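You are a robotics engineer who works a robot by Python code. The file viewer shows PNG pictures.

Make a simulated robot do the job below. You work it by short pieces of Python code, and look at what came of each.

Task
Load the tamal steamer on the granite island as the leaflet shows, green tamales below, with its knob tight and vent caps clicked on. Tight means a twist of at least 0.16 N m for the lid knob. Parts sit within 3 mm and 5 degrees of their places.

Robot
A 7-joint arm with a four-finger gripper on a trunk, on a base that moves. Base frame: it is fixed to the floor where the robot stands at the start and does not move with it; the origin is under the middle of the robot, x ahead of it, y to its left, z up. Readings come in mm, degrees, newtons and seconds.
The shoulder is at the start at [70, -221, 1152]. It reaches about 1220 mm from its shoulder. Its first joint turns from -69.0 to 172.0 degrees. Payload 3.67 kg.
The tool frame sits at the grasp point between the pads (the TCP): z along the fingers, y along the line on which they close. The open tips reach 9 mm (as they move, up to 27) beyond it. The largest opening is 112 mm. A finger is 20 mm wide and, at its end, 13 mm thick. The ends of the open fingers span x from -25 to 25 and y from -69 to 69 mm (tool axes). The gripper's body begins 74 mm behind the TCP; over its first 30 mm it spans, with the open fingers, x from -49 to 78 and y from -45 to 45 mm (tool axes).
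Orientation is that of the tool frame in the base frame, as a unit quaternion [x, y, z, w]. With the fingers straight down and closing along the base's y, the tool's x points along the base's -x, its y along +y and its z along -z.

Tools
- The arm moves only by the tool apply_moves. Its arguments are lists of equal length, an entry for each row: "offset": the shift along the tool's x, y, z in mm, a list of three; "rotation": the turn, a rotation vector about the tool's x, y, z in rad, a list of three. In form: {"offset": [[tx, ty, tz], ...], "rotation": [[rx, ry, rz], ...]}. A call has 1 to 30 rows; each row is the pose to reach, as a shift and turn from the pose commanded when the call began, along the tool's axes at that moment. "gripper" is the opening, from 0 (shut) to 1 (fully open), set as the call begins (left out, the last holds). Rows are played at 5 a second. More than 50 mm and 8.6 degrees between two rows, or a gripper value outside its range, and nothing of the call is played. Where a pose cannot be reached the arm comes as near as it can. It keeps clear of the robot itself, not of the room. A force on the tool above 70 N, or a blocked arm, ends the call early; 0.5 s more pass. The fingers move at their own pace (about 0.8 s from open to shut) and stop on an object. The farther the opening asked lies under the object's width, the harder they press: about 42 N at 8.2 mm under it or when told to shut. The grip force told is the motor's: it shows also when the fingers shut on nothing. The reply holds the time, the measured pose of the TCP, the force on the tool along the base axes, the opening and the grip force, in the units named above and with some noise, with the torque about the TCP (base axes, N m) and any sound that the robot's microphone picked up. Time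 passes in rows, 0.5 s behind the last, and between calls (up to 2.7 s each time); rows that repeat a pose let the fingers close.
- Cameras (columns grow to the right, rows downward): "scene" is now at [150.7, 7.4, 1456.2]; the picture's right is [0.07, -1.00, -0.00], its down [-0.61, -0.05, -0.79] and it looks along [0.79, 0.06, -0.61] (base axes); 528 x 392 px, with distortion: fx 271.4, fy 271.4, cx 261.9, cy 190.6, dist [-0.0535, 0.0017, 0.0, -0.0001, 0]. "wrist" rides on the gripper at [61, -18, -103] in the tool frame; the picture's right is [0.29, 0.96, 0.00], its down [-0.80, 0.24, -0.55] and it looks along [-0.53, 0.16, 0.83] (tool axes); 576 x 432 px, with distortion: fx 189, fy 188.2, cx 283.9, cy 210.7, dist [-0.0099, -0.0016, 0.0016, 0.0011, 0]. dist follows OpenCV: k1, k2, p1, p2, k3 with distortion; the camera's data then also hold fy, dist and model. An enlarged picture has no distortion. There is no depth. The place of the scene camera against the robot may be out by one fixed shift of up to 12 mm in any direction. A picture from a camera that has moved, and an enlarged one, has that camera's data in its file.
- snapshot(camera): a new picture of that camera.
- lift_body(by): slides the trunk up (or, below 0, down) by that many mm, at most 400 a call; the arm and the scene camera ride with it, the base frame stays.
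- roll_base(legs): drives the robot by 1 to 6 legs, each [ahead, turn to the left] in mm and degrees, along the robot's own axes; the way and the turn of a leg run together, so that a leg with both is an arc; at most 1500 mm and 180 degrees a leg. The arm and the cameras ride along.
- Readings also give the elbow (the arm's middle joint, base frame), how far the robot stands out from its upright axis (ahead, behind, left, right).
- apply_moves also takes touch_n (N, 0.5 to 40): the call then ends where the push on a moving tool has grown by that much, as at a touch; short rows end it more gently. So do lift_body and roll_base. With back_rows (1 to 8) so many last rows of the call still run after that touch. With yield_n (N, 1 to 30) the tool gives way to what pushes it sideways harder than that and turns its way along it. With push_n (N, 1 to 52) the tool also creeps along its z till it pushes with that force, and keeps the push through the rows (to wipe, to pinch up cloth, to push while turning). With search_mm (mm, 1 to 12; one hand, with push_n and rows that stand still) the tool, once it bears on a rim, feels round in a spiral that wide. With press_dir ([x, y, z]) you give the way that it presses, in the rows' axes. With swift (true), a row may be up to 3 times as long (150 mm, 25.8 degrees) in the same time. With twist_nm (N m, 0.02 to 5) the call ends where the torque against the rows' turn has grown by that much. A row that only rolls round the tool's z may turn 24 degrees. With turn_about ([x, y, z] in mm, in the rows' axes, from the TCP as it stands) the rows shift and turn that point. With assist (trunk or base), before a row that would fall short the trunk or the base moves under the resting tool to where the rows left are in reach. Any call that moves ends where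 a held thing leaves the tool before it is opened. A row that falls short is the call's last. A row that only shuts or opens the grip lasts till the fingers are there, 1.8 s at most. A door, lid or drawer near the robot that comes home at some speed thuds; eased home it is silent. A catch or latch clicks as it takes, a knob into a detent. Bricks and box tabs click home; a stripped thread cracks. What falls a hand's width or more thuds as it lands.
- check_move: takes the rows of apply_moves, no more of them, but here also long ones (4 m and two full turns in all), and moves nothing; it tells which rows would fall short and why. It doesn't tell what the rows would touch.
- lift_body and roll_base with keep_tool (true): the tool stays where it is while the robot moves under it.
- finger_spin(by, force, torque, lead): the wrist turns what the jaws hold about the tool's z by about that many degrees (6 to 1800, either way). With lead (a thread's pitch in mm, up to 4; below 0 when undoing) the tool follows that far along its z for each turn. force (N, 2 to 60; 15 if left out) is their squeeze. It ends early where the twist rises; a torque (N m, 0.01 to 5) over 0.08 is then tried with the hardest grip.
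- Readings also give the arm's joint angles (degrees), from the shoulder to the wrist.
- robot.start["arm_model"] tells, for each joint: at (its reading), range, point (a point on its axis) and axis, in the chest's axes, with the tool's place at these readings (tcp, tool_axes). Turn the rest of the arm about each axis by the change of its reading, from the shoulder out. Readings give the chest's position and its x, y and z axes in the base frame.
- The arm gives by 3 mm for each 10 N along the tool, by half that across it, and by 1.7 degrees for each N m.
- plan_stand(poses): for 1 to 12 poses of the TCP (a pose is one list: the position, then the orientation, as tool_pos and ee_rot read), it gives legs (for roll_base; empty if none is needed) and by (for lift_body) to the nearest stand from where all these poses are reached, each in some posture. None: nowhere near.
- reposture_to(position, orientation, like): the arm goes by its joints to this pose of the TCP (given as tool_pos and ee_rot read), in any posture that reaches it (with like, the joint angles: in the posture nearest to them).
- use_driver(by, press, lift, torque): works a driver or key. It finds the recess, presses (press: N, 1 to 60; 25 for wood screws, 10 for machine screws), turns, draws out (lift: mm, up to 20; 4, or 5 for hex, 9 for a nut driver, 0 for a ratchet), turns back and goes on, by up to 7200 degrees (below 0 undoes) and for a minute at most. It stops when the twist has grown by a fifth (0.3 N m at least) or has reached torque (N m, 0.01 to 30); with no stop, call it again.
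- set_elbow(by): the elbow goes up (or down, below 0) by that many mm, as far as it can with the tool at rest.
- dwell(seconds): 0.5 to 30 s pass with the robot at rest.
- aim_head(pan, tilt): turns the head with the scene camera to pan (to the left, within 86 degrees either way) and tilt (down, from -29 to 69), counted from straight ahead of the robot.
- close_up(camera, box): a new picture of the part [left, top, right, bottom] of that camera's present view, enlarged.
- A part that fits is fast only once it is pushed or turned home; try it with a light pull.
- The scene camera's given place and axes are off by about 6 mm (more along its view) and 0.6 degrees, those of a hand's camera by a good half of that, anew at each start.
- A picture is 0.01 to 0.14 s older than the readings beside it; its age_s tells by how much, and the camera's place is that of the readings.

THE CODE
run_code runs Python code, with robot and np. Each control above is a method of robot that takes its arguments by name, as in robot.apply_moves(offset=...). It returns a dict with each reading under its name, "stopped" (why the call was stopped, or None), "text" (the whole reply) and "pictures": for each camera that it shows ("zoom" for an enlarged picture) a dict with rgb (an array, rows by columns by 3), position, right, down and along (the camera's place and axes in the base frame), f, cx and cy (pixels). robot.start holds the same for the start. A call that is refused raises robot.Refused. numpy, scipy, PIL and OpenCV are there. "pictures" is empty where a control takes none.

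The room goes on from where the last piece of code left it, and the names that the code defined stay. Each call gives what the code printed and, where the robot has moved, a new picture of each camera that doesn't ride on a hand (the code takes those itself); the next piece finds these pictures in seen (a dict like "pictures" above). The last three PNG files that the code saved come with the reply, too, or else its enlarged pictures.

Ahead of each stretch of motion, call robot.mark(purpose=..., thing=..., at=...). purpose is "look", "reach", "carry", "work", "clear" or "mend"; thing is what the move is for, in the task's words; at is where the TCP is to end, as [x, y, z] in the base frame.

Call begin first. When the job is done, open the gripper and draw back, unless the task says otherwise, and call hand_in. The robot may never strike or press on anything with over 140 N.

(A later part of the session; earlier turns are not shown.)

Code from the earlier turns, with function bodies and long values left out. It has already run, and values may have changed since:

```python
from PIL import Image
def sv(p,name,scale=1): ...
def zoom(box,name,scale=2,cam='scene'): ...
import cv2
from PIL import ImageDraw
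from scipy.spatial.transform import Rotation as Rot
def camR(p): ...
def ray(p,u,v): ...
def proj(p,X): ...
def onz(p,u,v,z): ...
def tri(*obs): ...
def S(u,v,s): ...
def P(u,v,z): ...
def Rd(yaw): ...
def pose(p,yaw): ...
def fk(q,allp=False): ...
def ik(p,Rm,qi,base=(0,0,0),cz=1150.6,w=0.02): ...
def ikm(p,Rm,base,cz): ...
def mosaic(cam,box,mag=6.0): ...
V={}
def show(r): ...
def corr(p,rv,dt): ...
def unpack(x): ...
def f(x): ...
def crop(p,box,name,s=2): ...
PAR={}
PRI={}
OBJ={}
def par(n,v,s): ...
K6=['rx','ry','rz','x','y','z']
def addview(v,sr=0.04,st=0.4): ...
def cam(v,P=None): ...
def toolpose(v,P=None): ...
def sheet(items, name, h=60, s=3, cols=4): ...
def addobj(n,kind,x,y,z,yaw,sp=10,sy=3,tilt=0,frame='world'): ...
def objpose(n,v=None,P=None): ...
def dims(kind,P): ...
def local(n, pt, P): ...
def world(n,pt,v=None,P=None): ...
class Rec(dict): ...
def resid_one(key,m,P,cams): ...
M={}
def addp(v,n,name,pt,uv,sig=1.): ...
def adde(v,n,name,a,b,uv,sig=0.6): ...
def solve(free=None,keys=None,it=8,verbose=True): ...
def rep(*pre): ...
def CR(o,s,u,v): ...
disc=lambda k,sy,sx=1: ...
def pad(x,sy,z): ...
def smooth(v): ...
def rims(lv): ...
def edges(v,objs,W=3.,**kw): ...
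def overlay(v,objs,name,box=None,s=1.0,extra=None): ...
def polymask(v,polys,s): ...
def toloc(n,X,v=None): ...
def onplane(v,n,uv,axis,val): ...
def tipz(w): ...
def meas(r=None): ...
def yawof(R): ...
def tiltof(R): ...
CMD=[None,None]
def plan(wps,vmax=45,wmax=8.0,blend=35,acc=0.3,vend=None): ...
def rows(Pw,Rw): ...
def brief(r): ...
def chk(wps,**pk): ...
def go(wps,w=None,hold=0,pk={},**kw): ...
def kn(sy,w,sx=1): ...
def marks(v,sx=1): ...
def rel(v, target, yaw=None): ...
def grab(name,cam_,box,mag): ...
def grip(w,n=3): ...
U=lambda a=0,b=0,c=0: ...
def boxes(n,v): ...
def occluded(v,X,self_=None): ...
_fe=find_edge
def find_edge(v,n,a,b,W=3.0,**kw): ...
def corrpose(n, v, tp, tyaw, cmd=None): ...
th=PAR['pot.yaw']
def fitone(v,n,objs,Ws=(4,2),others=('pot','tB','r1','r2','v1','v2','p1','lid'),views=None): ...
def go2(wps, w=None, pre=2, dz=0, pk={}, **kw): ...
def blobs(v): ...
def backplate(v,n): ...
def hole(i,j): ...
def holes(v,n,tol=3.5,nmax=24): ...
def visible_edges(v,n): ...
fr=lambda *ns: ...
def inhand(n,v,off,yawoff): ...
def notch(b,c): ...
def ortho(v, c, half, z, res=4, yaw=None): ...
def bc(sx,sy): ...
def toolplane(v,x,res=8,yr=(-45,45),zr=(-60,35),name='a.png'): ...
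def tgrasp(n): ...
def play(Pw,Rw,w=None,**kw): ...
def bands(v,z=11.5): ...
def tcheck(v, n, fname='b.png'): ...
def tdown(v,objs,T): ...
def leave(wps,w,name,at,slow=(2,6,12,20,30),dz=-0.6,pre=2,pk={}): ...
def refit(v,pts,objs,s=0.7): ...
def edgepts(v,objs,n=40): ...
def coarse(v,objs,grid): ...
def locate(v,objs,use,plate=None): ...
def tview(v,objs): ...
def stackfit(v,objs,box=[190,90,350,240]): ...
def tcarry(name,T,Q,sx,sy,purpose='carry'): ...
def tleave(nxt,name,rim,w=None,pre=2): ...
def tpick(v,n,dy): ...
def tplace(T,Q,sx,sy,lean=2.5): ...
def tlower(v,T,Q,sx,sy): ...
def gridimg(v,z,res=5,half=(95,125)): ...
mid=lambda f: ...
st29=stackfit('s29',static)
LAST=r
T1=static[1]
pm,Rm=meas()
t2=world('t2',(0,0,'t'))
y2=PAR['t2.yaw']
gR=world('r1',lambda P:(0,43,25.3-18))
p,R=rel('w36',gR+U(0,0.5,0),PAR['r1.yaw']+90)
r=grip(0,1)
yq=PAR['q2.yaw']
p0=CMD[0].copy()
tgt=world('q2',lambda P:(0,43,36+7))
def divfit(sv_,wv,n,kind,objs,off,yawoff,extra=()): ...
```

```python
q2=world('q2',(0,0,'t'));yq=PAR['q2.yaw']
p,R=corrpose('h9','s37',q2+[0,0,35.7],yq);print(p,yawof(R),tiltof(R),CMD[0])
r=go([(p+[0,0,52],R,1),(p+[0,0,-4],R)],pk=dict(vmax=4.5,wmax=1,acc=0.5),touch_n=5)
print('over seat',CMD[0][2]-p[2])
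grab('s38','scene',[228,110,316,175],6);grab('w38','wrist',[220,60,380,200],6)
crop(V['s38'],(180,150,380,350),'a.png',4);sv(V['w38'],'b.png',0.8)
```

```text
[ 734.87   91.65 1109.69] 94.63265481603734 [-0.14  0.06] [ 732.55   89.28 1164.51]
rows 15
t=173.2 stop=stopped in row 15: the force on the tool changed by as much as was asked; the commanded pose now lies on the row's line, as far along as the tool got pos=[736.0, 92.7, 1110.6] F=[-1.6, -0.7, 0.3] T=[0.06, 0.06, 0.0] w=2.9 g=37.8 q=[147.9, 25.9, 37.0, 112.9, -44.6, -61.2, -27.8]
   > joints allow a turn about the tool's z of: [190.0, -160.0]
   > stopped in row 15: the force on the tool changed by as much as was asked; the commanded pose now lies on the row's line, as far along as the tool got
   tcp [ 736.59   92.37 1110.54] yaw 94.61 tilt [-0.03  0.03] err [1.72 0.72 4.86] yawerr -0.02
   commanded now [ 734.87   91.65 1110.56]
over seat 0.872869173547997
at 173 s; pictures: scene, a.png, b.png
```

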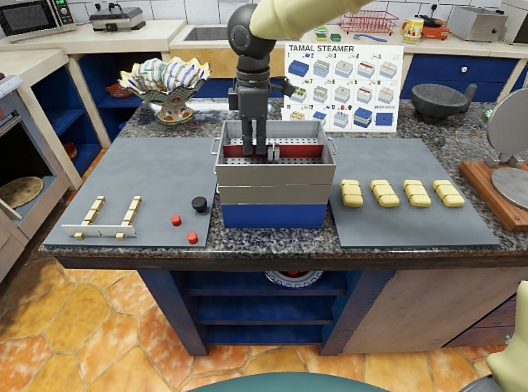

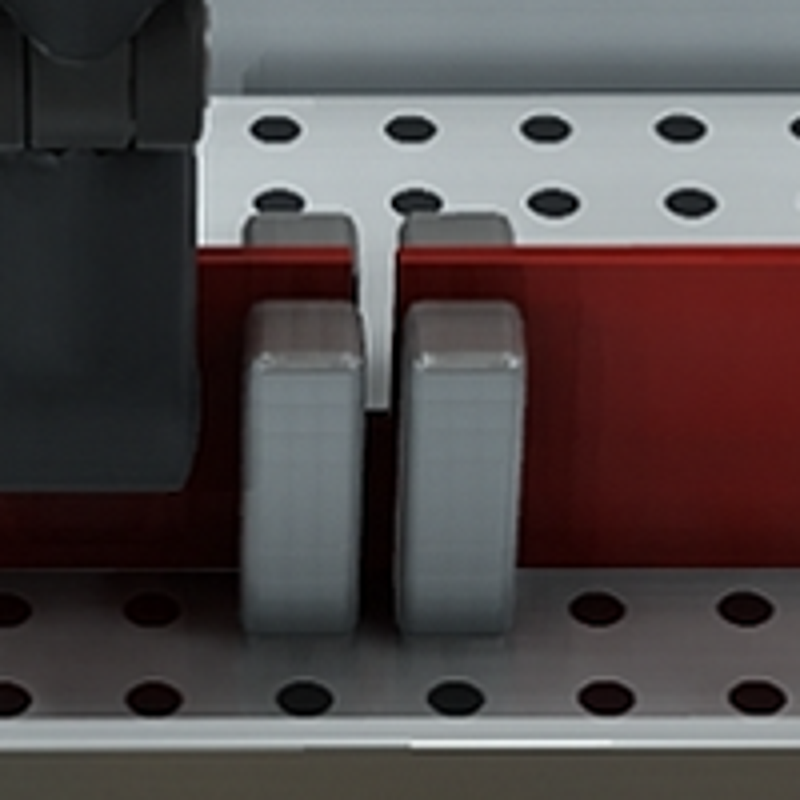

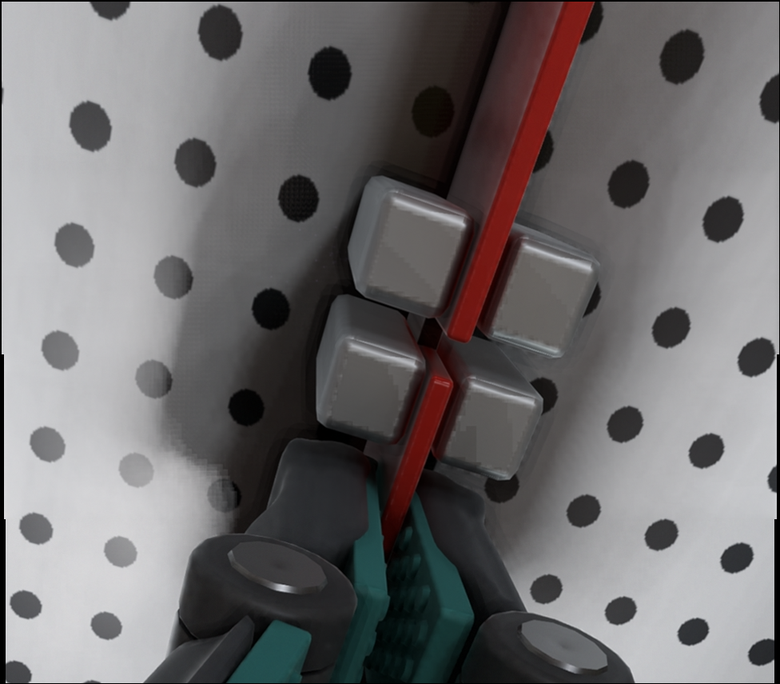

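```python
gW=world('v2',lambda P:(0,43,25.3-18));p0=CMD[0].copy();print(gW)
robot.mark(purpose='reach',thing='second white divider',at=gW.tolist())
CMD[0]=CMD[0]+[1.2,0.5,0];p0=CMD[0].copy()
go2([(p0+[0,0,62],CMD[1],18),(np.array([660,290,1172]),th+90,60),(gW+[0,-10,90],th+90,30),(gW+[0,0,18],th+90)],w=22,dz=0.0)
print(LAST['elbow'])
grab('w39','wrist',[100,20,500,330],3);locate('w39',['v2'],['v2']);print(toolpose('w39')[1],CMD[0])
overlay('w39',['v2'],'b.png',None,0.6)
```

```text
[579.6  486.16 977.03]
rows 17
t=177.4 stop=None pos=[578.4, 486.7, 994.3] F=[-0.1, -0.5, 0.0] T=[0.02, 0.02, -0.03] w=22.0 g=0.0 q=[134.0, -15.1, 50.1, 89.6, -32.7, -53.3, -9.5]
   > joints allow a turn about the tool's z of: [10.0, -180.0]
   tcp [579.13 486.71 994.63] yaw 94.17 tilt [0.15 0.02] err [-0.47  0.55 -0.4 ] yawerr -0.11
[520.1, 87.5, 1476.3]
n 4 median|r| 0.15
holes 0
w39 rx=-0.00(0.04) ry=0.00(0.04) rz=-0.00(0.04) x=0.05(0.28) y=-0.00(0.76) z=0.03(0.79)
[579.8  486.72 994.93] [579.13 486.71 994.63]
at 177 s; pictures: scene, b.png
```

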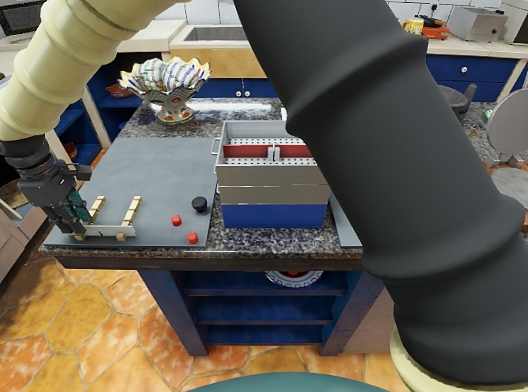

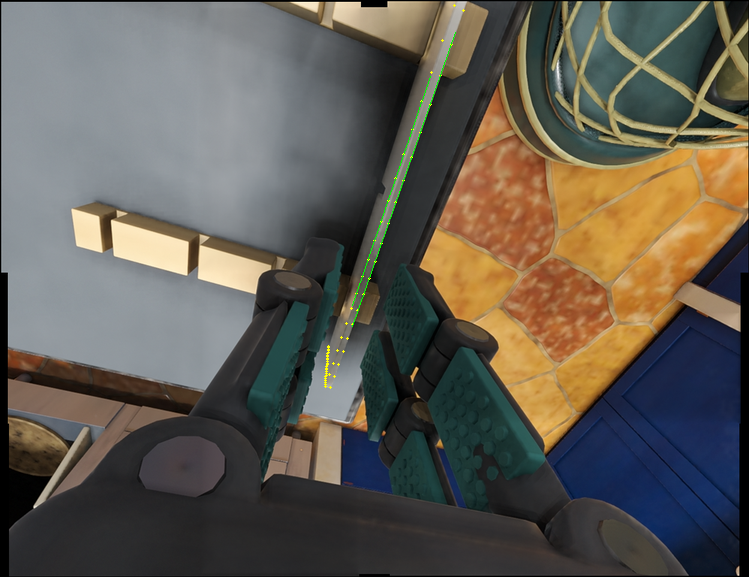

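```python
p,R=rel('w39',gW+U(0,0.4,0),PAR['v2.yaw']+90)
go([(p,R)],pk=dict(vmax=12,acc=0.6))
r=grip(0,1);assert 1.5<r['width']<5
p0=CMD[0].copy();tgt=world('q2',lambda P:(43,0,36+7))
robot.mark(purpose='carry',thing='second white divider',at=tgt.tolist())
go([(p0+[0,0,50],CMD[1],15),(p0+[25,-60,205],th+82,55),(tgt+[-8,25,72],yq+5,20),(tgt+[0,0,54],yq)],pk=dict(vmax=42,acc=0.25))
addobj('R2','red',*(q2+[0.5,0.6,35.7]),yq,sp=2,sy=1,tilt=0.3)
for k in list(M):
    if k[1]=='q2': M.pop(k)
divfit('s40','w40','h10','wht',['pot',T1,'t2','q2','lid','R2'],(43,0,6.8),-90,extra=('R2',))
ex=[world('h10',notch(b,c)) for b in(-2.2,2.2) for c in(-17.5,-35.6)]
overlay('w40',['h10','R2'],'a.png',(760,440,960,640),4,extra=ex)
u,w_=proj(cam('s40'),world('h10',(0,-1,'t')))[0];o40=(int(u)-70,int(w_)-50)
overlay('s40',['h10','R2'],'b.png',(o40[0],o40[1],o40[0]+140,o40[1]+160),5,extra=[world('h10',(a,-1,c)) for a in(-1,1) for c in 'tb'])
```

```text
rows 3
t=178.4 stop=None pos=[580.5, 486.2, 976.7] F=[0.7, -0.7, -0.9] T=[0.01, -0.01, -0.01] w=22.0 g=0.0 q=[133.1, -15.8, 49.2, 89.8, -33.1, -51.8, -9.3]
   > joints allow a turn about the tool's z of: [10.0, -180.0]
   tcp [580.78 486.67 976.9 ] yaw 94.14 tilt [0.09 0.04] err [1.89 0.11 0.18] yawerr -0.15
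t=178.9 stop=None pos=[580.0, 486.3, 977.2] F=[0.4, 0.8, -0.3] T=[0.0, 0.0, -0.02] w=2.9 g=37.7 q=[133.2, -15.9, 49.2, 89.9, -33.1, -51.8, -9.3]
   > mean force: [0.19, 0.36, -0.1]
   > joints allow a turn about the tool's z of: [10.0, -180.0]
   tcp [580.37 486.51 977.59] yaw 94.21 tilt [ 0.09 -0.05] err [ 1.48 -0.04  0.87] yawerr -0.08
rows 19
t=183.0 stop=None pos=[783.1, 50.9, 1164.0] F=[0.1, 0.0, -0.4] T=[-0.04, 0.0, -0.01] w=2.9 g=38.1 q=[159.4, 11.1, 15.5, 106.7, -18.5, -57.0, 33.7]
   > joints allow a turn about the tool's z of: [110.0, -240.0]
   tcp [ 782.96   51.13 1164.62] yaw 4.82 tilt [ 0.22 -0.06] err [ 1.24 -1.1   0.7 ] yawerr 0.14
51 95
n 164 median|r| 0.2
  bad (('w40', 't2', "((-1, -1, 'i'), (1, -1, 'i'))"), [4.4, 1.7])
  bad (('s40', 'pot', "((-1, -1, 't'), (-1, 1, 't'))"), [4.3, -0.5])
  bad (('s40', 'pot', "((-1, 1, 't'), (-1, 1, 'b'))"), [-4.1, -4.0])
n 164 median|r| 0.19
  bad (('w40', 't2', "((-1, -1, 'i'), (1, -1, 'i'))"), [4.3, 2.1])
  bad (('s40', 'pot', "((-1, -1, 't'), (-1, 1, 't'))"), [3.6, -0.4])
h10 x=739.55(1.32) y=48.18(0.14) z=1156.71(0.46) yaw=-85.07(0.06) rx=-0.21(0.33) ry=0.22(0.10)
q2 x=738.95(0.11) y=48.69(0.06) z=1067.07(0.09) yaw=4.68(0.04) rx=0.03(0.06) ry=-0.00(0.08)
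t2 x=737.80(0.25) y=48.33(0.13) z=1115.61(0.18) yaw=4.78(0.05) rx=0.01(0.03) ry=0.01(0.03)
w40 rx=0.02(0.03) ry=0.01(0.03) rz=-0.02(0.03) x=0.30(0.16) y=-0.64(0.12) z=0.93(0.11)
R2 x=739.38(0.12) y=49.71(0.20) z=1102.72(0.17) yaw=4.66(0.04) rx=0.01(0.09) ry=-0.01(0.21)
in tool [43.24  0.16  7.35]
at 183 s; pictures: scene, a.png, b.png
```

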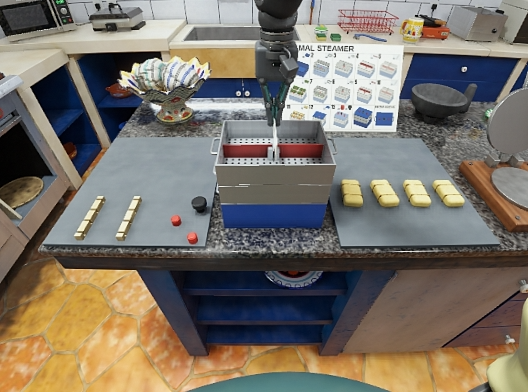

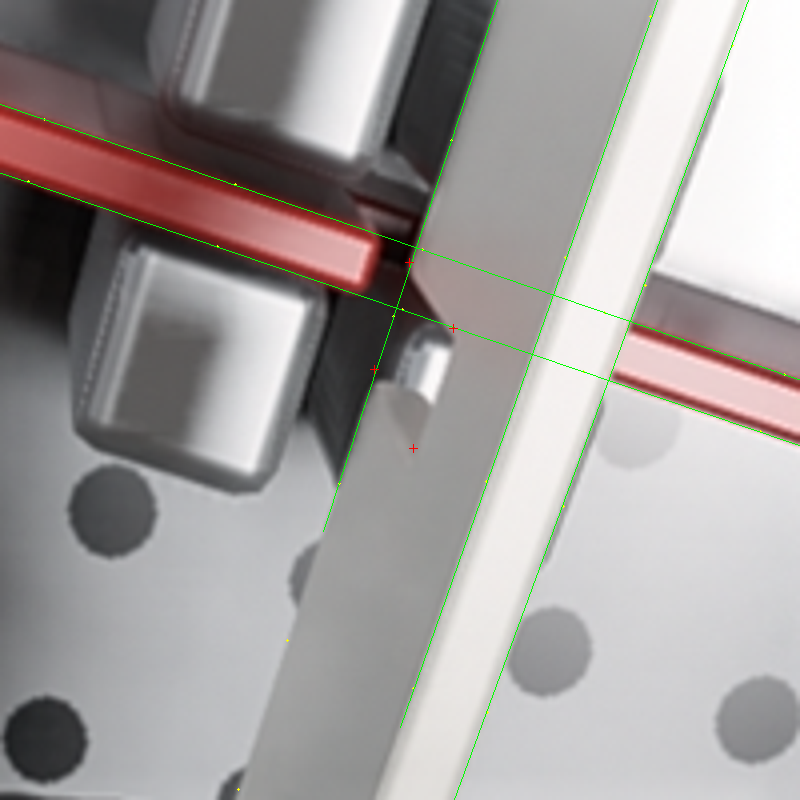

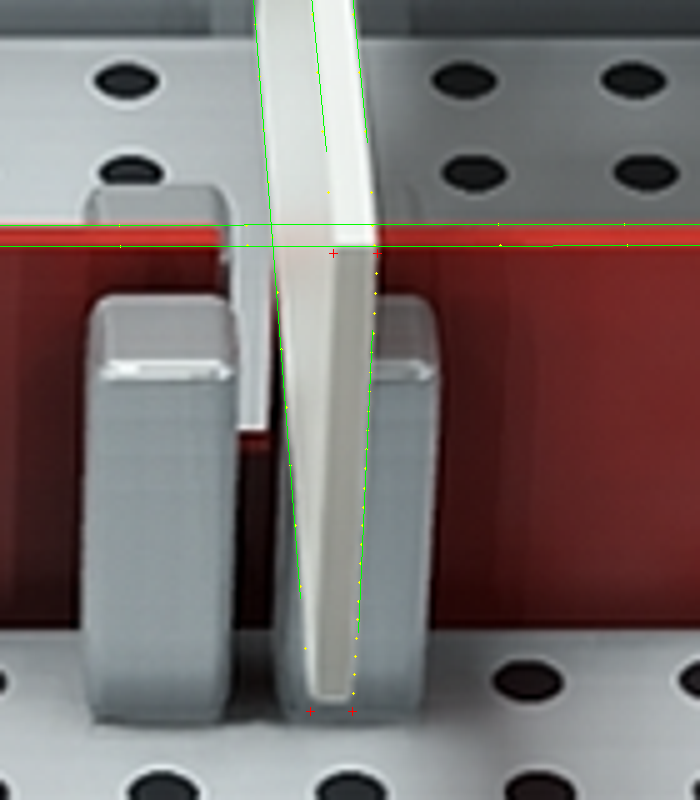

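```python
for nm,pt,uv in [('n1',notch(-2.2,-35.6),(409,266)),('n2',notch(2.2,-35.6),(372,380)),('n3',notch(-2.2,-17.5),(455,335)),('n4',notch(2.2,-17.5),(414,450))]: addp('w40','h10',nm,pt,CR((760,440),4,*uv),1.5)
addp('s40','h10','e1',(0,-1,'t'),CR(o40,5,355,247),0.6);addp('s40','h10','e2',(0,-1,'b'),CR(o40,5,331,701),0.8)
solve(free=fr('h10','R2','w40','s40','q2'),keys=[k for k in M if k[0] in('w40','s40')],verbose=False);rep('h10','R2','q2')
q2=world('q2',(0,0,'t'));yq=PAR['q2.yaw']
tp_=np.array([PAR['R2.x']-0.2,PAR['q2.y']+0.45,q2[2]+35.7])
p,R=corrpose('h10','s40',tp_,yq-90);print(p,yawof(R),tiltof(R),CMD[0])
r=go([(p+U(-0.9,0,51.5),R,1),(p+U(-0.9,0,45),R,1),(p+[0,0,39],R,1),(p+[0,0,-4],R)],pk=dict(vmax=4.2,wmax=1,acc=0.5),touch_n=5)
print('over seat',CMD[0][2]-p[2])
grab('s41','scene',[228,110,316,175],6);sv(V['s41'],'a.png',1.7)
```

```text
h10 x=739.76(0.21) y=48.19(0.09) z=1157.03(0.40) yaw=-85.07(0.06) rx=-0.25(0.23) ry=0.24(0.10)
R2 x=739.40(0.12) y=49.71(0.20) z=1102.69(0.17) yaw=4.66(0.04) rx=0.01(0.09) ry=-0.01(0.21)
q2 x=738.96(0.11) y=48.71(0.06) z=1067.06(0.09) yaw=4.67(0.03) rx=0.02(0.06) ry=-0.00(0.08)
[ 782.38   51.93 1110.54] 4.514197867462936 [-0.09 -0.3 ] [ 782.96   51.13 1164.62]
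rows 15
t=185.8 stop=stopped in row 11: the force on the tool changed by as much as was asked; the commanded pose now lies on the row's line, as far along as the tool got pos=[781.3, 51.4, 1126.8] F=[-0.3, -0.1, 0.0] T=[0.02, -0.01, 0.01] w=2.9 g=38.0 q=[157.2, 10.3, 15.0, 108.7, -19.5, -53.0, 35.1]
   > joints allow a turn about the tool's z of: [110.0, -240.0]
   > stopped in row 11: the force on the tool changed by as much as was asked; the commanded pose now lies on the row's line, as far along as the tool got
   tcp [ 781.53   51.62 1126.95] yaw 4.46 tilt [-0.42 -0.06] err [-0.84 -0.32 20.41] yawerr -0.06
   commanded now [ 782.38   51.93 1126.99]
over seat 16.448713427422035
at 186 s; pictures: scene, a.png
```

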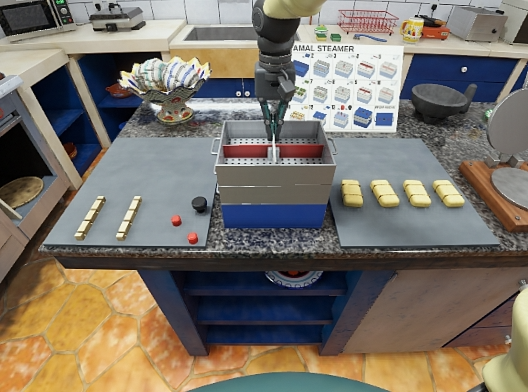

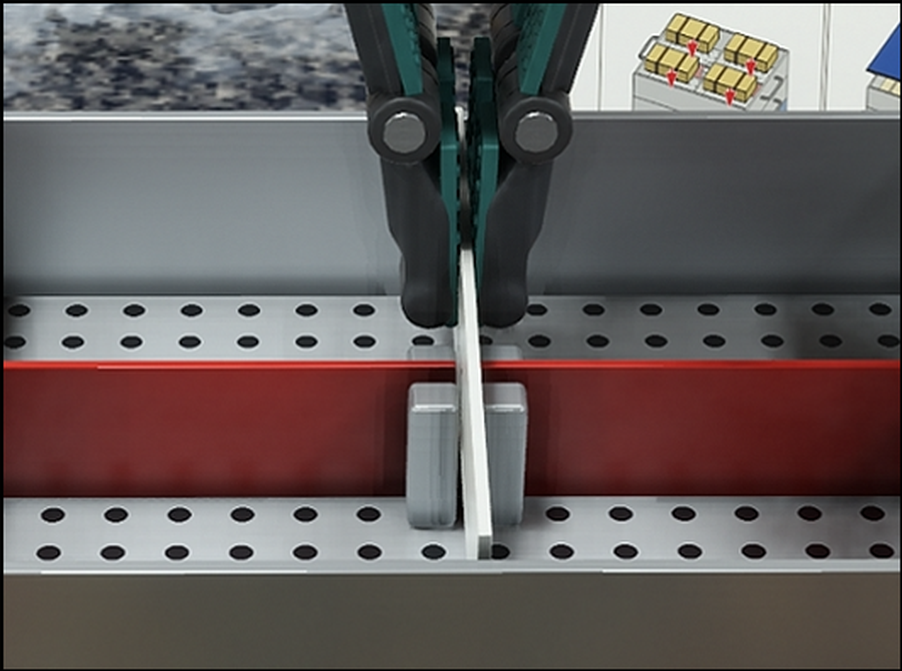

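```python
grab('w41','wrist',[100,0,500,330],4);grab('w41z','wrist',[245,95,341,167],6)
addobj('h11','wht',0,0,0,0,tilt=0.5);V['w41']['objs']=['pot',T1,'t2','q2','R2','h11']
for k in 'xyz': PRI['w41.'+k]=(0,0.8)
print(holes('w41','q2',3.5));solve(free=fr('w41'),keys=[k for k in M if k[0]=='w41'])
R_,t_=toolpose('w41');R0_,t0_=toolpose('w40');Rh,thh=objpose('h10')
for k in K6: PAR['w41z.'+k]=PAR['w41.'+k]
for b in(-14,0,14):
    X=R_@(R0_.T@(world('h10',lambda P:(0,b,-20))-t0_))+t_;print('white in plate frame',toloc('q2',X))
print('red centre in plate frame',toloc('q2',world('R2',(0,0,'t'))))
sv(V['w41z'],'a.png',2.2)
```

```text
86
n 48 median|r| 0.27
white in plate frame [-14.2    0.04  32.14]
white in plate frame [-0.2  -0.   32.07]
white in plate frame [13.8  -0.04 32.01]
red centre in plate frame [ 0.52  0.98 35.64]
at 186 s; pictures: a.png
```

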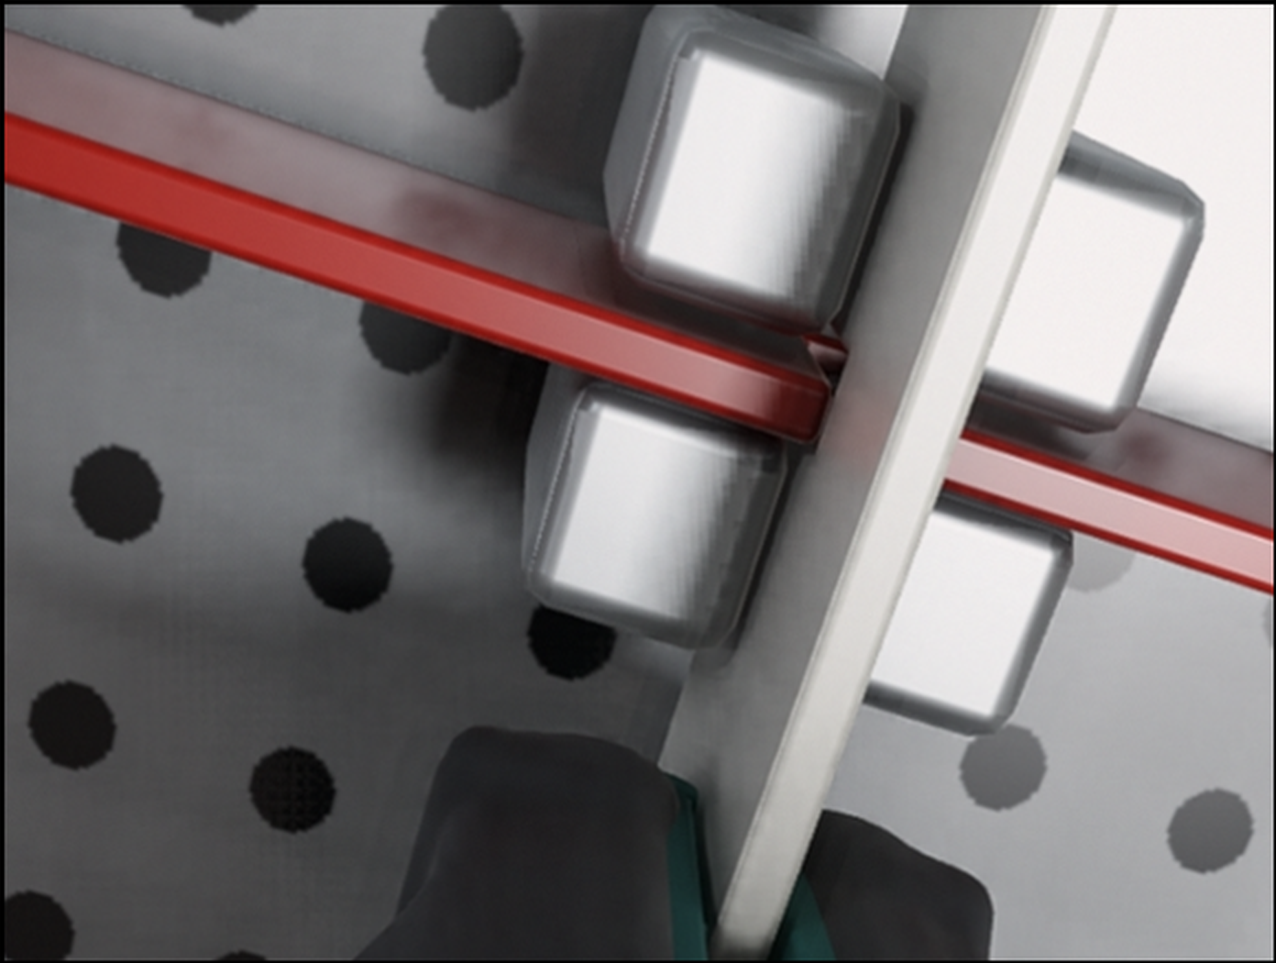

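```python
robot.mark(purpose='carry',thing='second white divider',at=p.tolist())
c0_=CMD[0].copy();pf=p+U(0.3,1.1,0)
r=go([(np.r_[pf[:2],c0_[2]+0.8],R,0.1),(np.r_[pf[:2],c0_[2]-2],R,0.1),(pf+[0,0,-4],R)],pk=dict(vmax=3.5,wmax=1,acc=0.35,vend=0.6),touch_n=6)
print('over seat',CMD[0][2]-p[2])
grab('s42','scene',[228,110,316,175],6);sv(V['s42'],'a.png',1.5)
```

```text
rows 8
t=188.2 stop=stopped in row 8: the force on the tool changed by as much as was asked; the commanded pose now lies on the row's line, as far along as the tool got pos=[782.4, 52.6, 1110.1] F=[-0.3, 0.0, 1.0] T=[0.01, 0.01, 0.02] w=2.9 g=37.7 q=[156.1, 9.9, 14.7, 109.2, -19.6, -51.2, 35.2]
   > joints allow a turn about the tool's z of: [110.0, -240.0]
   > stopped in row 8: the force on the tool changed by as much as was asked; the commanded pose now lies on the row's line, as far along as the tool got
   tcp [ 782.34   52.44 1109.99] yaw 4.38 tilt [-0.35 -0.11] err [-0.26 -0.62  3.45] yawerr -0.14
   commanded now [ 782.59   53.05 1109.96]
over seat -0.5775099071470322
at 188 s; pictures: scene, a.png
```

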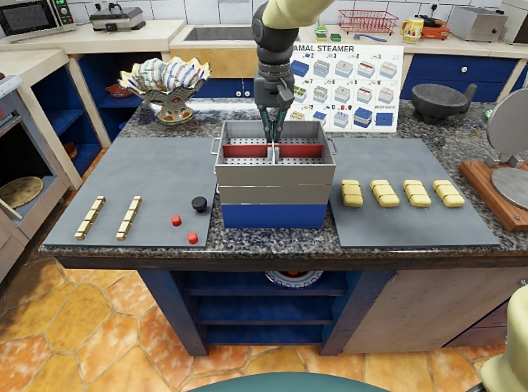

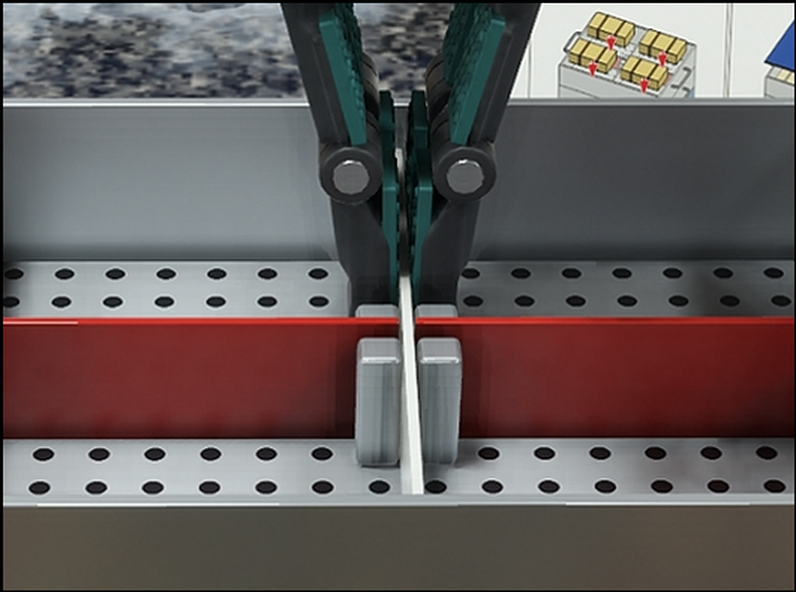

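```python
g,gy=tgrasp('y1');p0=CMD[0].copy()
robot.mark(purpose='reach',thing='yellow tamal 1',at=g.tolist())
go2([(p0+[0,0,62],CMD[1],18),(np.r_[g[:2]+[0,-4],1172],gy,30),(g+[0,0,38],gy)],w=58,dz=0.2)
print(LAST['elbow'])
addobj('W2','wht',*(q2+[0,0.4,35.7]),yq-90,sp=2,sy=1)
static=['pot','t2','q2','R2','W2',T1,'lid']
static=stackfit('s43',static,[180,80,360,240])
grab('w43','wrist',[180,60,420,280],3);dy=tcheck('w43','y1')
```

```text
rows 14
t=192.5 stop=None pos=[765.5, -165.3, 1006.7] F=[0.4, 0.4, -1.5] T=[0.04, -0.02, -0.06] w=58.0 g=0.1 q=[158.7, 33.7, 3.0, 121.4, -48.2, -46.4, 45.8]
   > joints allow a turn about the tool's z of: [200.0, -230.0]
   tcp [ 764.23 -165.59 1006.65] yaw -1.57 tilt [-0.28 -0.17] err [-0.71 -0.37 -0.35] yawerr 0.05
[481.5, -395.8, 1541.4]
t2_s43 in pot frame [  0.27   0.97 111.69] yaw 0.44
q2_s43 in pot frame [ 1.14  2.15 63.16] yaw 0.4
R2_s43 in pot frame [ 1.61  1.24 98.79] yaw 0.34
W2_s43 in pot frame [ 1.44  1.01 98.85] yaw -0.18
tie offsets along the tamal [[-1.5, -1.5, -1.5, -1.5, -1.6], [-1.6, -1.6, -1.6, -1.7, -1.7]]
at 193 s; pictures: scene, a.png, b.png
```

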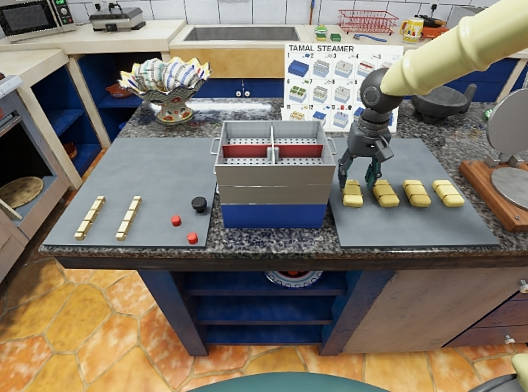

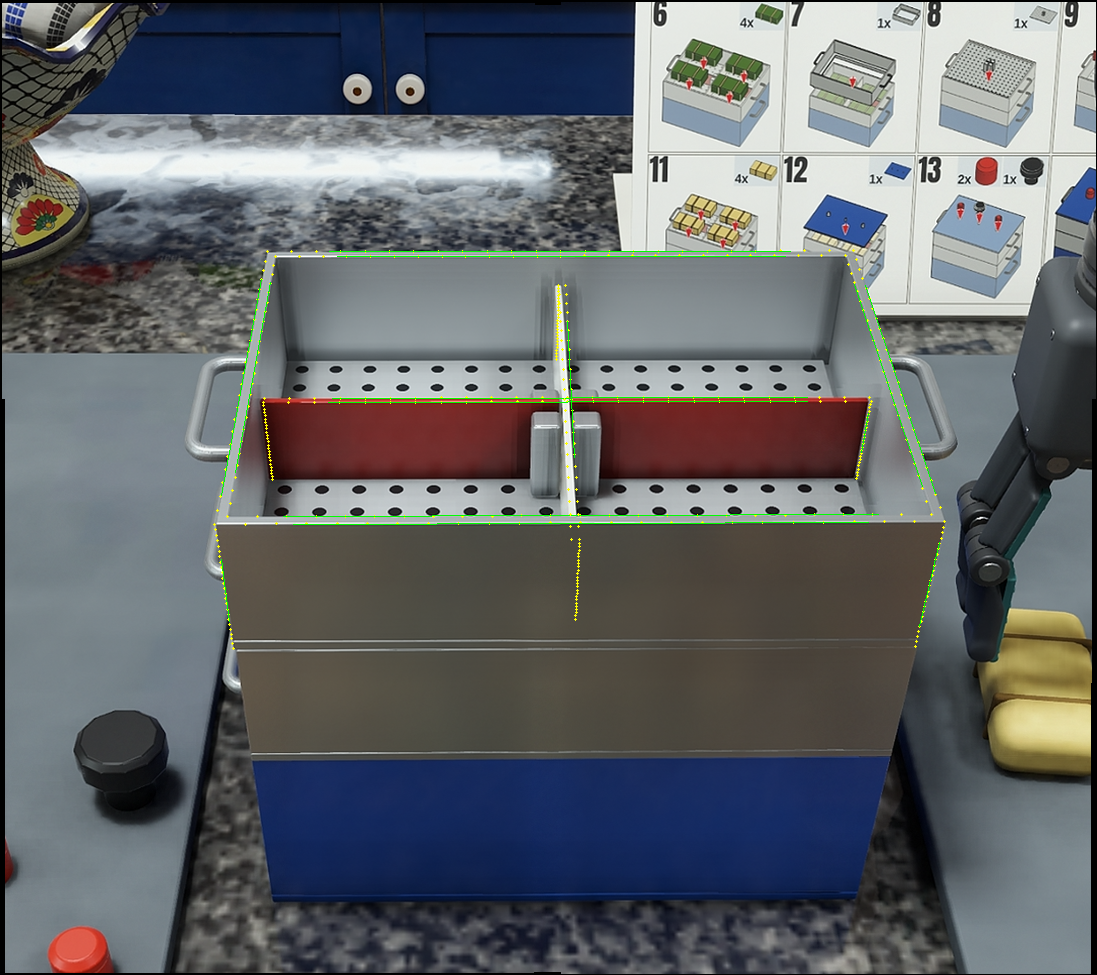

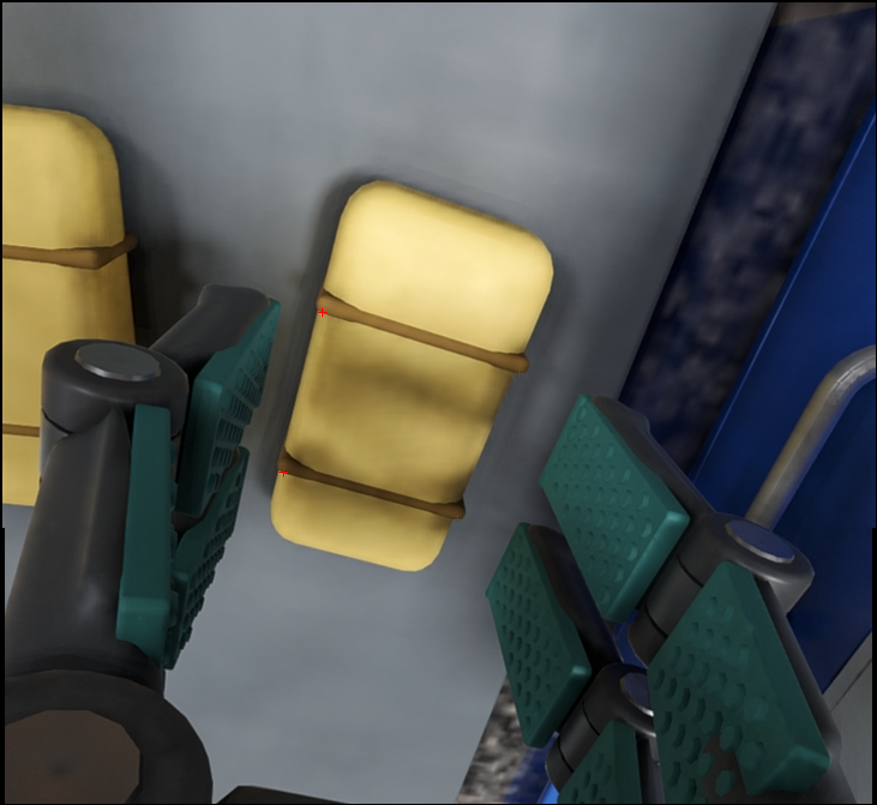

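```python
c1=cam('s1');c0=cam('s0')
LB=[onz(c1,*S(913,312,.5),921.5),onz(c1,*S(1257,312,.5),921.5)]
LT,_=tri((c0,*S(807,43,.55)),(c1,*S(920,43,.5)));nL=np.cross(LB[1]-LB[0],LT-LB[0]);nL/=np.linalg.norm(nL)
anch=[]
for u,w_ in [(760,635),(830,635),(900,635),(970,635),(1030,640),(740,270),(690,300),(800,290),(880,295),(1290,320),(1380,330),(1060,318)]:
    anch.append((S(u,w_,.5),onz(c1,*S(u,w_,.5),920.5)))
for u,w_ in [(960,125),(1030,125),(1100,125),(1165,125),(960,200),(1030,200),(1095,200),(1160,200),(1090,270),(1155,270),(1220,275)]:
    o,d=ray(c1,*S(u,w_,.5));anch.append((S(u,w_,.5),o+d*((LB[0]-o)@nL)/(d@nL)))
G1_=cv2.cvtColor(V['s1']['rgb'],cv2.COLOR_RGB2GRAY).astype(np.float32)
addobj('wld','pt',0,0,0,0,sp=1e-4,sy=1e-4)
def anchor(v,h=22,sr=10):
    G=cv2.cvtColor(V[v]['rgb'],cv2.COLOR_RGB2GRAY).astype(np.float32);P_,U_=[],[]
    for uv,X in anch:
        q=proj(cam(v),X)[0];x,y=int(round(q[0])),int(round(q[1]))
        if x<h+sr+3 or y<h+sr+3 or x>G.shape[1]-h-sr-4 or y>G.shape[0]-h-sr-4: continue
        T=cv2.getRectSubPix(G1_,(2*h+1,2*h+1),uv);Rr=cv2.matchTemplate(G[y-h-sr:y+h+sr+1,x-h-sr:x+h+sr+1],T,cv2.TM_CCOEFF_NORMED)
        j,i=np.unravel_index(Rr.argmax(),Rr.shape)
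        if Rr.max()<0.8 or min(i,j)==0 or max(i,j)==2*sr: continue
        dx=0.5*(Rr[j,i-1]-Rr[j,i+1])/(Rr[j,i-1]-2*Rr[j,i]+Rr[j,i+1]);dy_=0.5*(Rr[j-1,i]-Rr[j+1,i])/(Rr[j-1,i]-2*Rr[j,i]+Rr[j+1,i])
        P_.append((lambda X:(lambda P:X))(X));U_.append((x+i-sr+dx,y+j-sr+dy_))
    M[(v,'wld','anch')]=dict(type='p',pts=P_,uv=np.array(U_),sig=0.3)
    solve(free=fr(v),keys=[(v,'wld','anch')],verbose=False)
    r=resid_one((v,'wld','anch'),M[(v,'wld','anch')],PAR,{});print(v,'anchors',len(P_),'rms px',(0.3*np.sqrt((r**2).mean())).round(2))
def stackfit(v,objs,box=[180,70,360,250],new=True):
    if new: grab(v,'scene',box,6)
    for k in list(M):
        if k[0]==v: M.pop(k)
    anchor(v);new=[]
    for o in objs[1:5]:
        n=o[:2]+'_'+v;new.append(n);z=PAR[o+'.z'];addobj(n,OBJ[o]['kind'],*[PAR[o+'.'+k] for k in('x','y','z','yaw')],sp=2,sy=2);PRI[n+'.z']=(z,0.1)
    V[v]['objs']=[objs[0]]+new+objs[5:]
    g=np.arange(-3.5,3.6,0.5);coarse(v,[new[0]],{new[0]+'.x':g,new[0]+'.y':g[2:-2],new[0]+'.yaw':np.arange(-.8,.81,.2)})
    coarse(v,[new[2]],{new[2]+'.x':g[2:-2],new[2]+'.yaw':np.arange(-5,5.1,.25)})
    coarse(v,[new[3]],{new[3]+'.y':g[2:-2],new[3]+'.yaw':np.arange(-2,2.1,.25)})
    holes(v,new[1],3.5)
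    for W in(2.5,2):
        edges(v,[new[0],new[2],new[3]],W)
        solve(free=fr(v,*new),keys=[k for k in M if k[0]==v],verbose=False)
    for n in new: print(n,'in pot frame',toloc('pot',world(n,(0,0,'t'))),'yaw',round((PAR[n+'.yaw']-PAR['pot.yaw']+45)%90-45,2))
    overlay(v,['pot']+new[:1]+new[2:],'a.png',None,1.0);return V[v]['objs']
_=stackfit('s29',st29,new=False)
_=stackfit('s40',static,new=False)
static=stackfit('s43',static,new=False)
```

```text
s29 anchors 3 rms px 0.1
t1_s29 in pot frame [ 0.13 -0.57 56.02] yaw 0.61
q1_s29 in pot frame [0.52 1.16 7.33] yaw 0.34
R1_s29 in pot frame [ 1.4  -0.22 43.01] yaw -1.66
W1_s29 in pot frame [-1.42  0.03 42.9 ] yaw 0.31
s40 anchors 6 rms px 0.17
t2_s40 in pot frame [  0.86  -0.38 111.68] yaw 0.4
q2_s40 in pot frame [ 1.84 -0.12 63.17] yaw 0.41
R2_s40 in pot frame [ 2.38  0.86 98.8 ] yaw 0.41
W2_s40 in pot frame [ 1.44  0.93 98.85] yaw -1.04
s43 anchors 6 rms px 0.18
t2_s43 in pot frame [  1.04  -0.09 111.68] yaw 0.43
q2_s43 in pot frame [ 1.92  1.06 63.18] yaw 0.4
R2_s43 in pot frame [ 2.32  1.44 98.8 ] yaw 0.38
W2_s43 in pot frame [ 1.38  1.2  98.85] yaw 0.18
at 193 s; pictures: a.png
```

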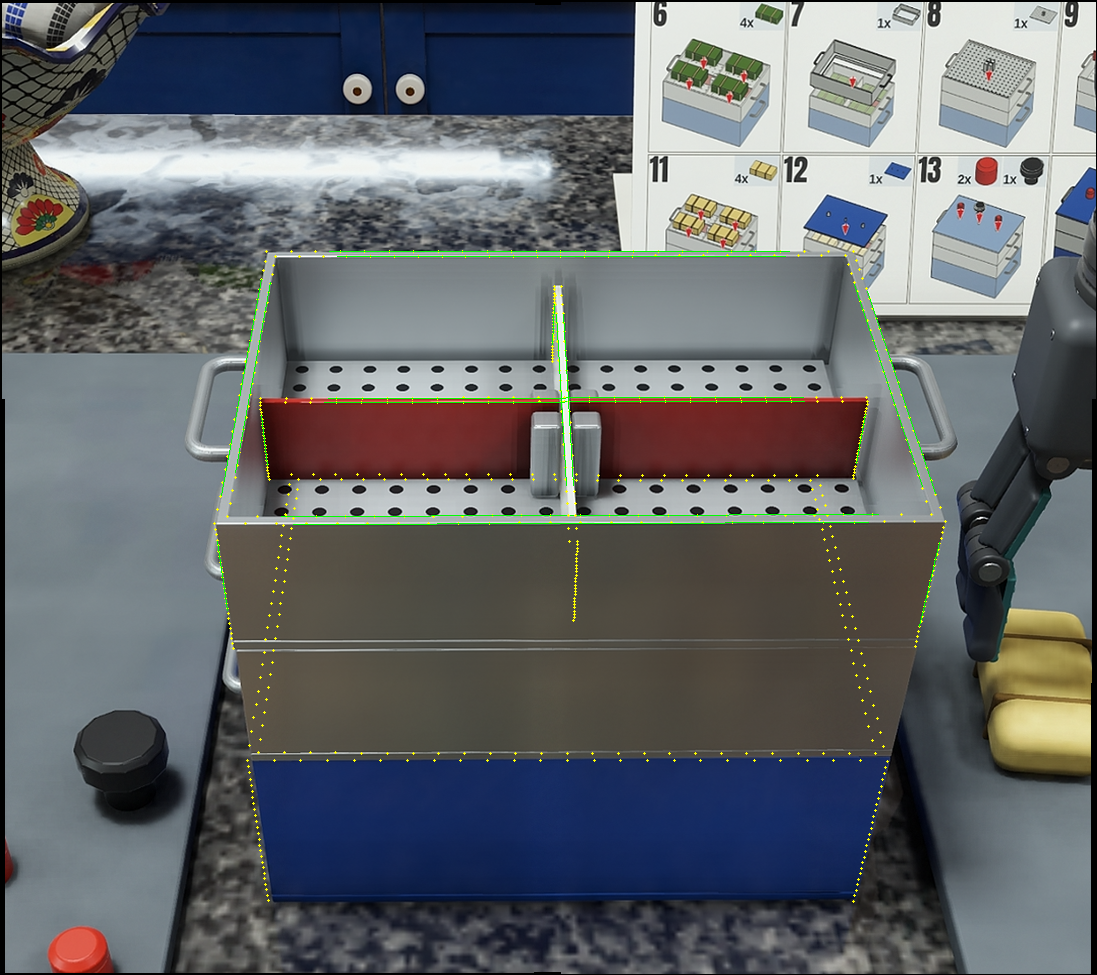

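```python
def potfit(v,n):
    addobj(n,'pot',*[PAR['pot.'+k] for k in('x','y','z','yaw')],sp=2,sy=1);PRI[n+'.z']=(PAR['pot.z'],0.02)
    keep=V[v].pop('objs');V[v]['mask']=None
    for W in(5,2.5):
        for a,b in[((-1,1,'t'),(-1,1,'b')),((-1,-1,'t'),(-1,-1,'b'))]: _fe(v,n,a,b,W,tr=(0.1,0.95),minlen=25,thr=1.5)
        _fe(v,n,(-1,-1,'b'),(-1,1,'b'),W,thr=1.5)
        solve(free=fr(n),keys=[k for k in M if k[1]==n],verbose=False)
    V[v]['objs']=keep;print(n,len([k for k in M if k[1]==n]),toloc('pot',world(n,(0,0,'t'))),PAR[n+'.yaw']-PAR['pot.yaw'])
potfit('s2','pa') if 0 else None
V['s5'].setdefault('objs',[]);anchor('s5');potfit('s5','pb')
anchor('s13');potfit('s13','pc')
potfit('s29','pd');potfit('s43','pe')
overlay('s43',['pe'],'a.png',(200,700,950,940),1.8)
```

```text
s5 anchors 14 rms px 0.15
pb 3 [ 1.36 -0.18  0.  ] -0.04479250263031975
s13 anchors 12 rms px 0.12
pc 3 [ 1.3  -0.25  0.  ] -0.11330964236154806
pd 3 [ 0.05 -0.76 -0.  ] 0.5342907922996138
pe 3 [ 0.49 -0.67 -0.  ] 0.5356067951023542
at 193 s; pictures: a.png
```

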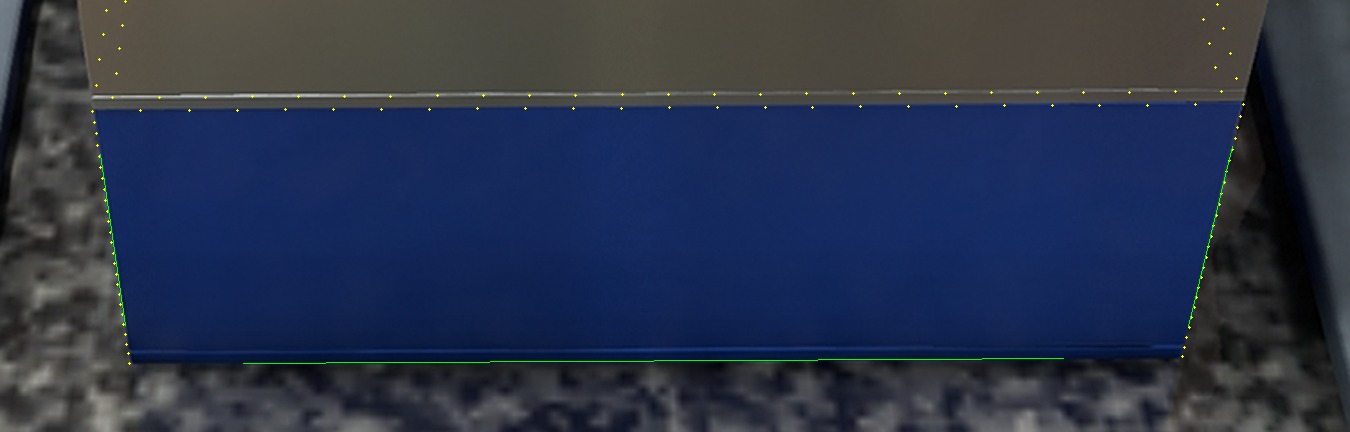

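```python
for u,w_ in [(770,621),(820,621),(870,621),(920,621),(970,621),(1015,621),(770,300),(850,300),(700,275),(730,245),(800,265),(860,265)]:
    anch.append((S(u,w_,.5),onz(c1,*S(u,w_,.5),920.5)))
for (u,w_),z in [((660,530),965),((1100,480),955),((1105,520),950)]: anch.append((S(u,w_,.5),onz(c1,*S(u,w_,.5),z)))
_anchor=anchor
def anchor(v): _anchor(v,h=16,sr=8)
def sub(v,objs):
    for k in list(M):
        if k[0]==v and k[1] in('pot','lid'): M.pop(k)
    anchor(v);potfit(v,'P'+v)
    T=objs;keys=[k for k in M if k[0]==v and k[1] in T]
    if keys: solve(free=fr(*T),keys=keys,verbose=False)
    print('    ',[(t,toloc('pot',world(t,(0,0,'t')))[:2].round(2).tolist(),round(PAR[t+'.yaw']-PAR['pot.yaw'],2)) for t in T])
for v,o in[('s5',['t1']),('s13',[]),('s16',['t1b','q1b']),('s19',['t1_s19','q1_s19']),('s22',['t1_s22','q1_s22']),('s25',['t1_s25','q1_s25']),('s26',['t1_s26','q1_s26']),('s28',['t1_s28','R1_s28']),('s29',['t1_s29','R1_s29']),('s40',['t2_s40','q2_s40']),('s43',['t2_s43','q2_s43'])]:
    try: sub(v,o)
    except Exception as e: print(v,e)
```

```text
s5 anchors 30 rms px 0.18
Ps5 3 [ 1.37 -0.21  0.  ] -0.04109370303333826
     [('t1', [-0.06, -0.16], np.float64(0.35))]
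s13 anchors 24 rms px 0.92
Ps13 3 [ 1.32 -0.29  0.  ] -0.11834023497808843
     []
s16 anchors 18 rms px 0.17
Ps16 3 [ 1.36 -0.16  0.  ] 0.03301430864217636
     [('t1b', [0.3, -0.05], np.float64(0.07)), ('q1b', [-0.83, 0.58], np.float64(0.04))]
s19 anchors 18 rms px 0.2
Ps19 3 [ 0.38 -0.28  0.  ] -0.08791714329471034
     [('t1_s19', [-2.0, -0.51], np.float64(-0.27)), ('q1_s19', [-0.74, 0.17], np.float64(-0.3))]
s22 anchors 18 rms px 0.26
Ps22 3 [ 1.28 -0.71  0.  ] -0.07388210182766919
     [('t1_s22', [0.57, -0.46], np.float64(-0.0)), ('q1_s22', [-0.58, 0.36], np.float64(-0.03))]
s25 anchors 18 rms px 0.2
Ps25 3 [ 0.42 -0.73 -0.  ] 0.539116339805771
     [('t1_s25', [2.09, -0.92], np.float64(0.38)), ('q1_s25', [0.93, -0.02], np.float64(0.37))]
s26 anchors 19 rms px 0.21
Ps26 3 [ 0.43 -0.67 -0.  ] 0.5349832817532381
     [('t1_s26', [2.12, -0.83], np.float64(0.39)), ('q1_s26', [0.91, 0.06], np.float64(0.35))]
s28 anchors 10 rms px 0.24
Ps28 3 [ 0.37 -0.8  -0.  ] 0.4887564628186629
     [('t1_s28', [0.46, -0.55], np.float64(0.63)), ('R1_s28', [1.73, -0.21], np.float64(-1.65))]
s29 anchors 16 rms px 0.17
Ps29 3 [ 0.39 -0.77 -0.  ] 0.5103390338476297
     [('t1_s29', [0.43, -0.58], np.float64(0.59)), ('R1_s29', [1.64, -0.21], np.float64(-1.68))]
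s40 anchors 16 rms px 0.33
Ps40 3 [ 0.41 -0.69 -0.  ] 0.5116481865456848
     [('t2_s40', [0.83, -0.46], np.float64(0.38)), ('q2_s40', [1.8, -0.21], np.float64(0.39))]
s43 anchors 17 rms px 0.8
Ps43 3 [ 0.49 -0.67 -0.  ] 0.5255797406128142
     [('t2_s43', [0.96, -0.11], np.float64(0.42)), ('q2_s43', [1.86, 1.04], np.float64(0.39))]
at 193 s; pictures: none, as the robot has not moved
```

```python
def strip(v,y0,y1,res=10):
    ys=np.arange(y1*res,y0*res,-1)/res;xs=np.arange(-80*res,-98*res,-1)/res
    Xg,Yg=np.meshgrid(xs,ys,indexing='ij');R_,t_=objpose('pot');X=np.stack([Xg,Yg,0*Xg-83.4],-1).reshape(-1,3)@R_.T+t_
    uv=proj(cam(v),X).reshape(len(xs),len(ys),2).astype(np.float32)
    a=cv2.remap(V[v]['rgb'],uv[...,0],uv[...,1],cv2.INTER_CUBIC);a=np.clip(a*2.2,0,255).astype('uint8')
    im=Image.fromarray(a);d=ImageDraw.Draw(im);d.text((2,2),v,fill=(255,255,0))
    for u in range(0,len(ys),40): d.line([u,100,u+8,100],fill=(255,0,0))
    for y in(-120,120):
        if y0<y<y1: d.line([(y1-y)*res,60,(y1-y)*res,75],fill=(255,0,0));d.line([(y1-y)*res,100,(y1-y)*res,115],fill=(255,0,0))
    return np.array(im)
vs_=['s5','s16','s19','s22','s26','s29','s43']
Image.fromarray(np.vstack([np.hstack([strip(v,80,128),strip(v,-15,15),strip(v,-128,-80)]) for v in vs_])).save('a.png')
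```

```text
at 193 s; pictures: a.png
```

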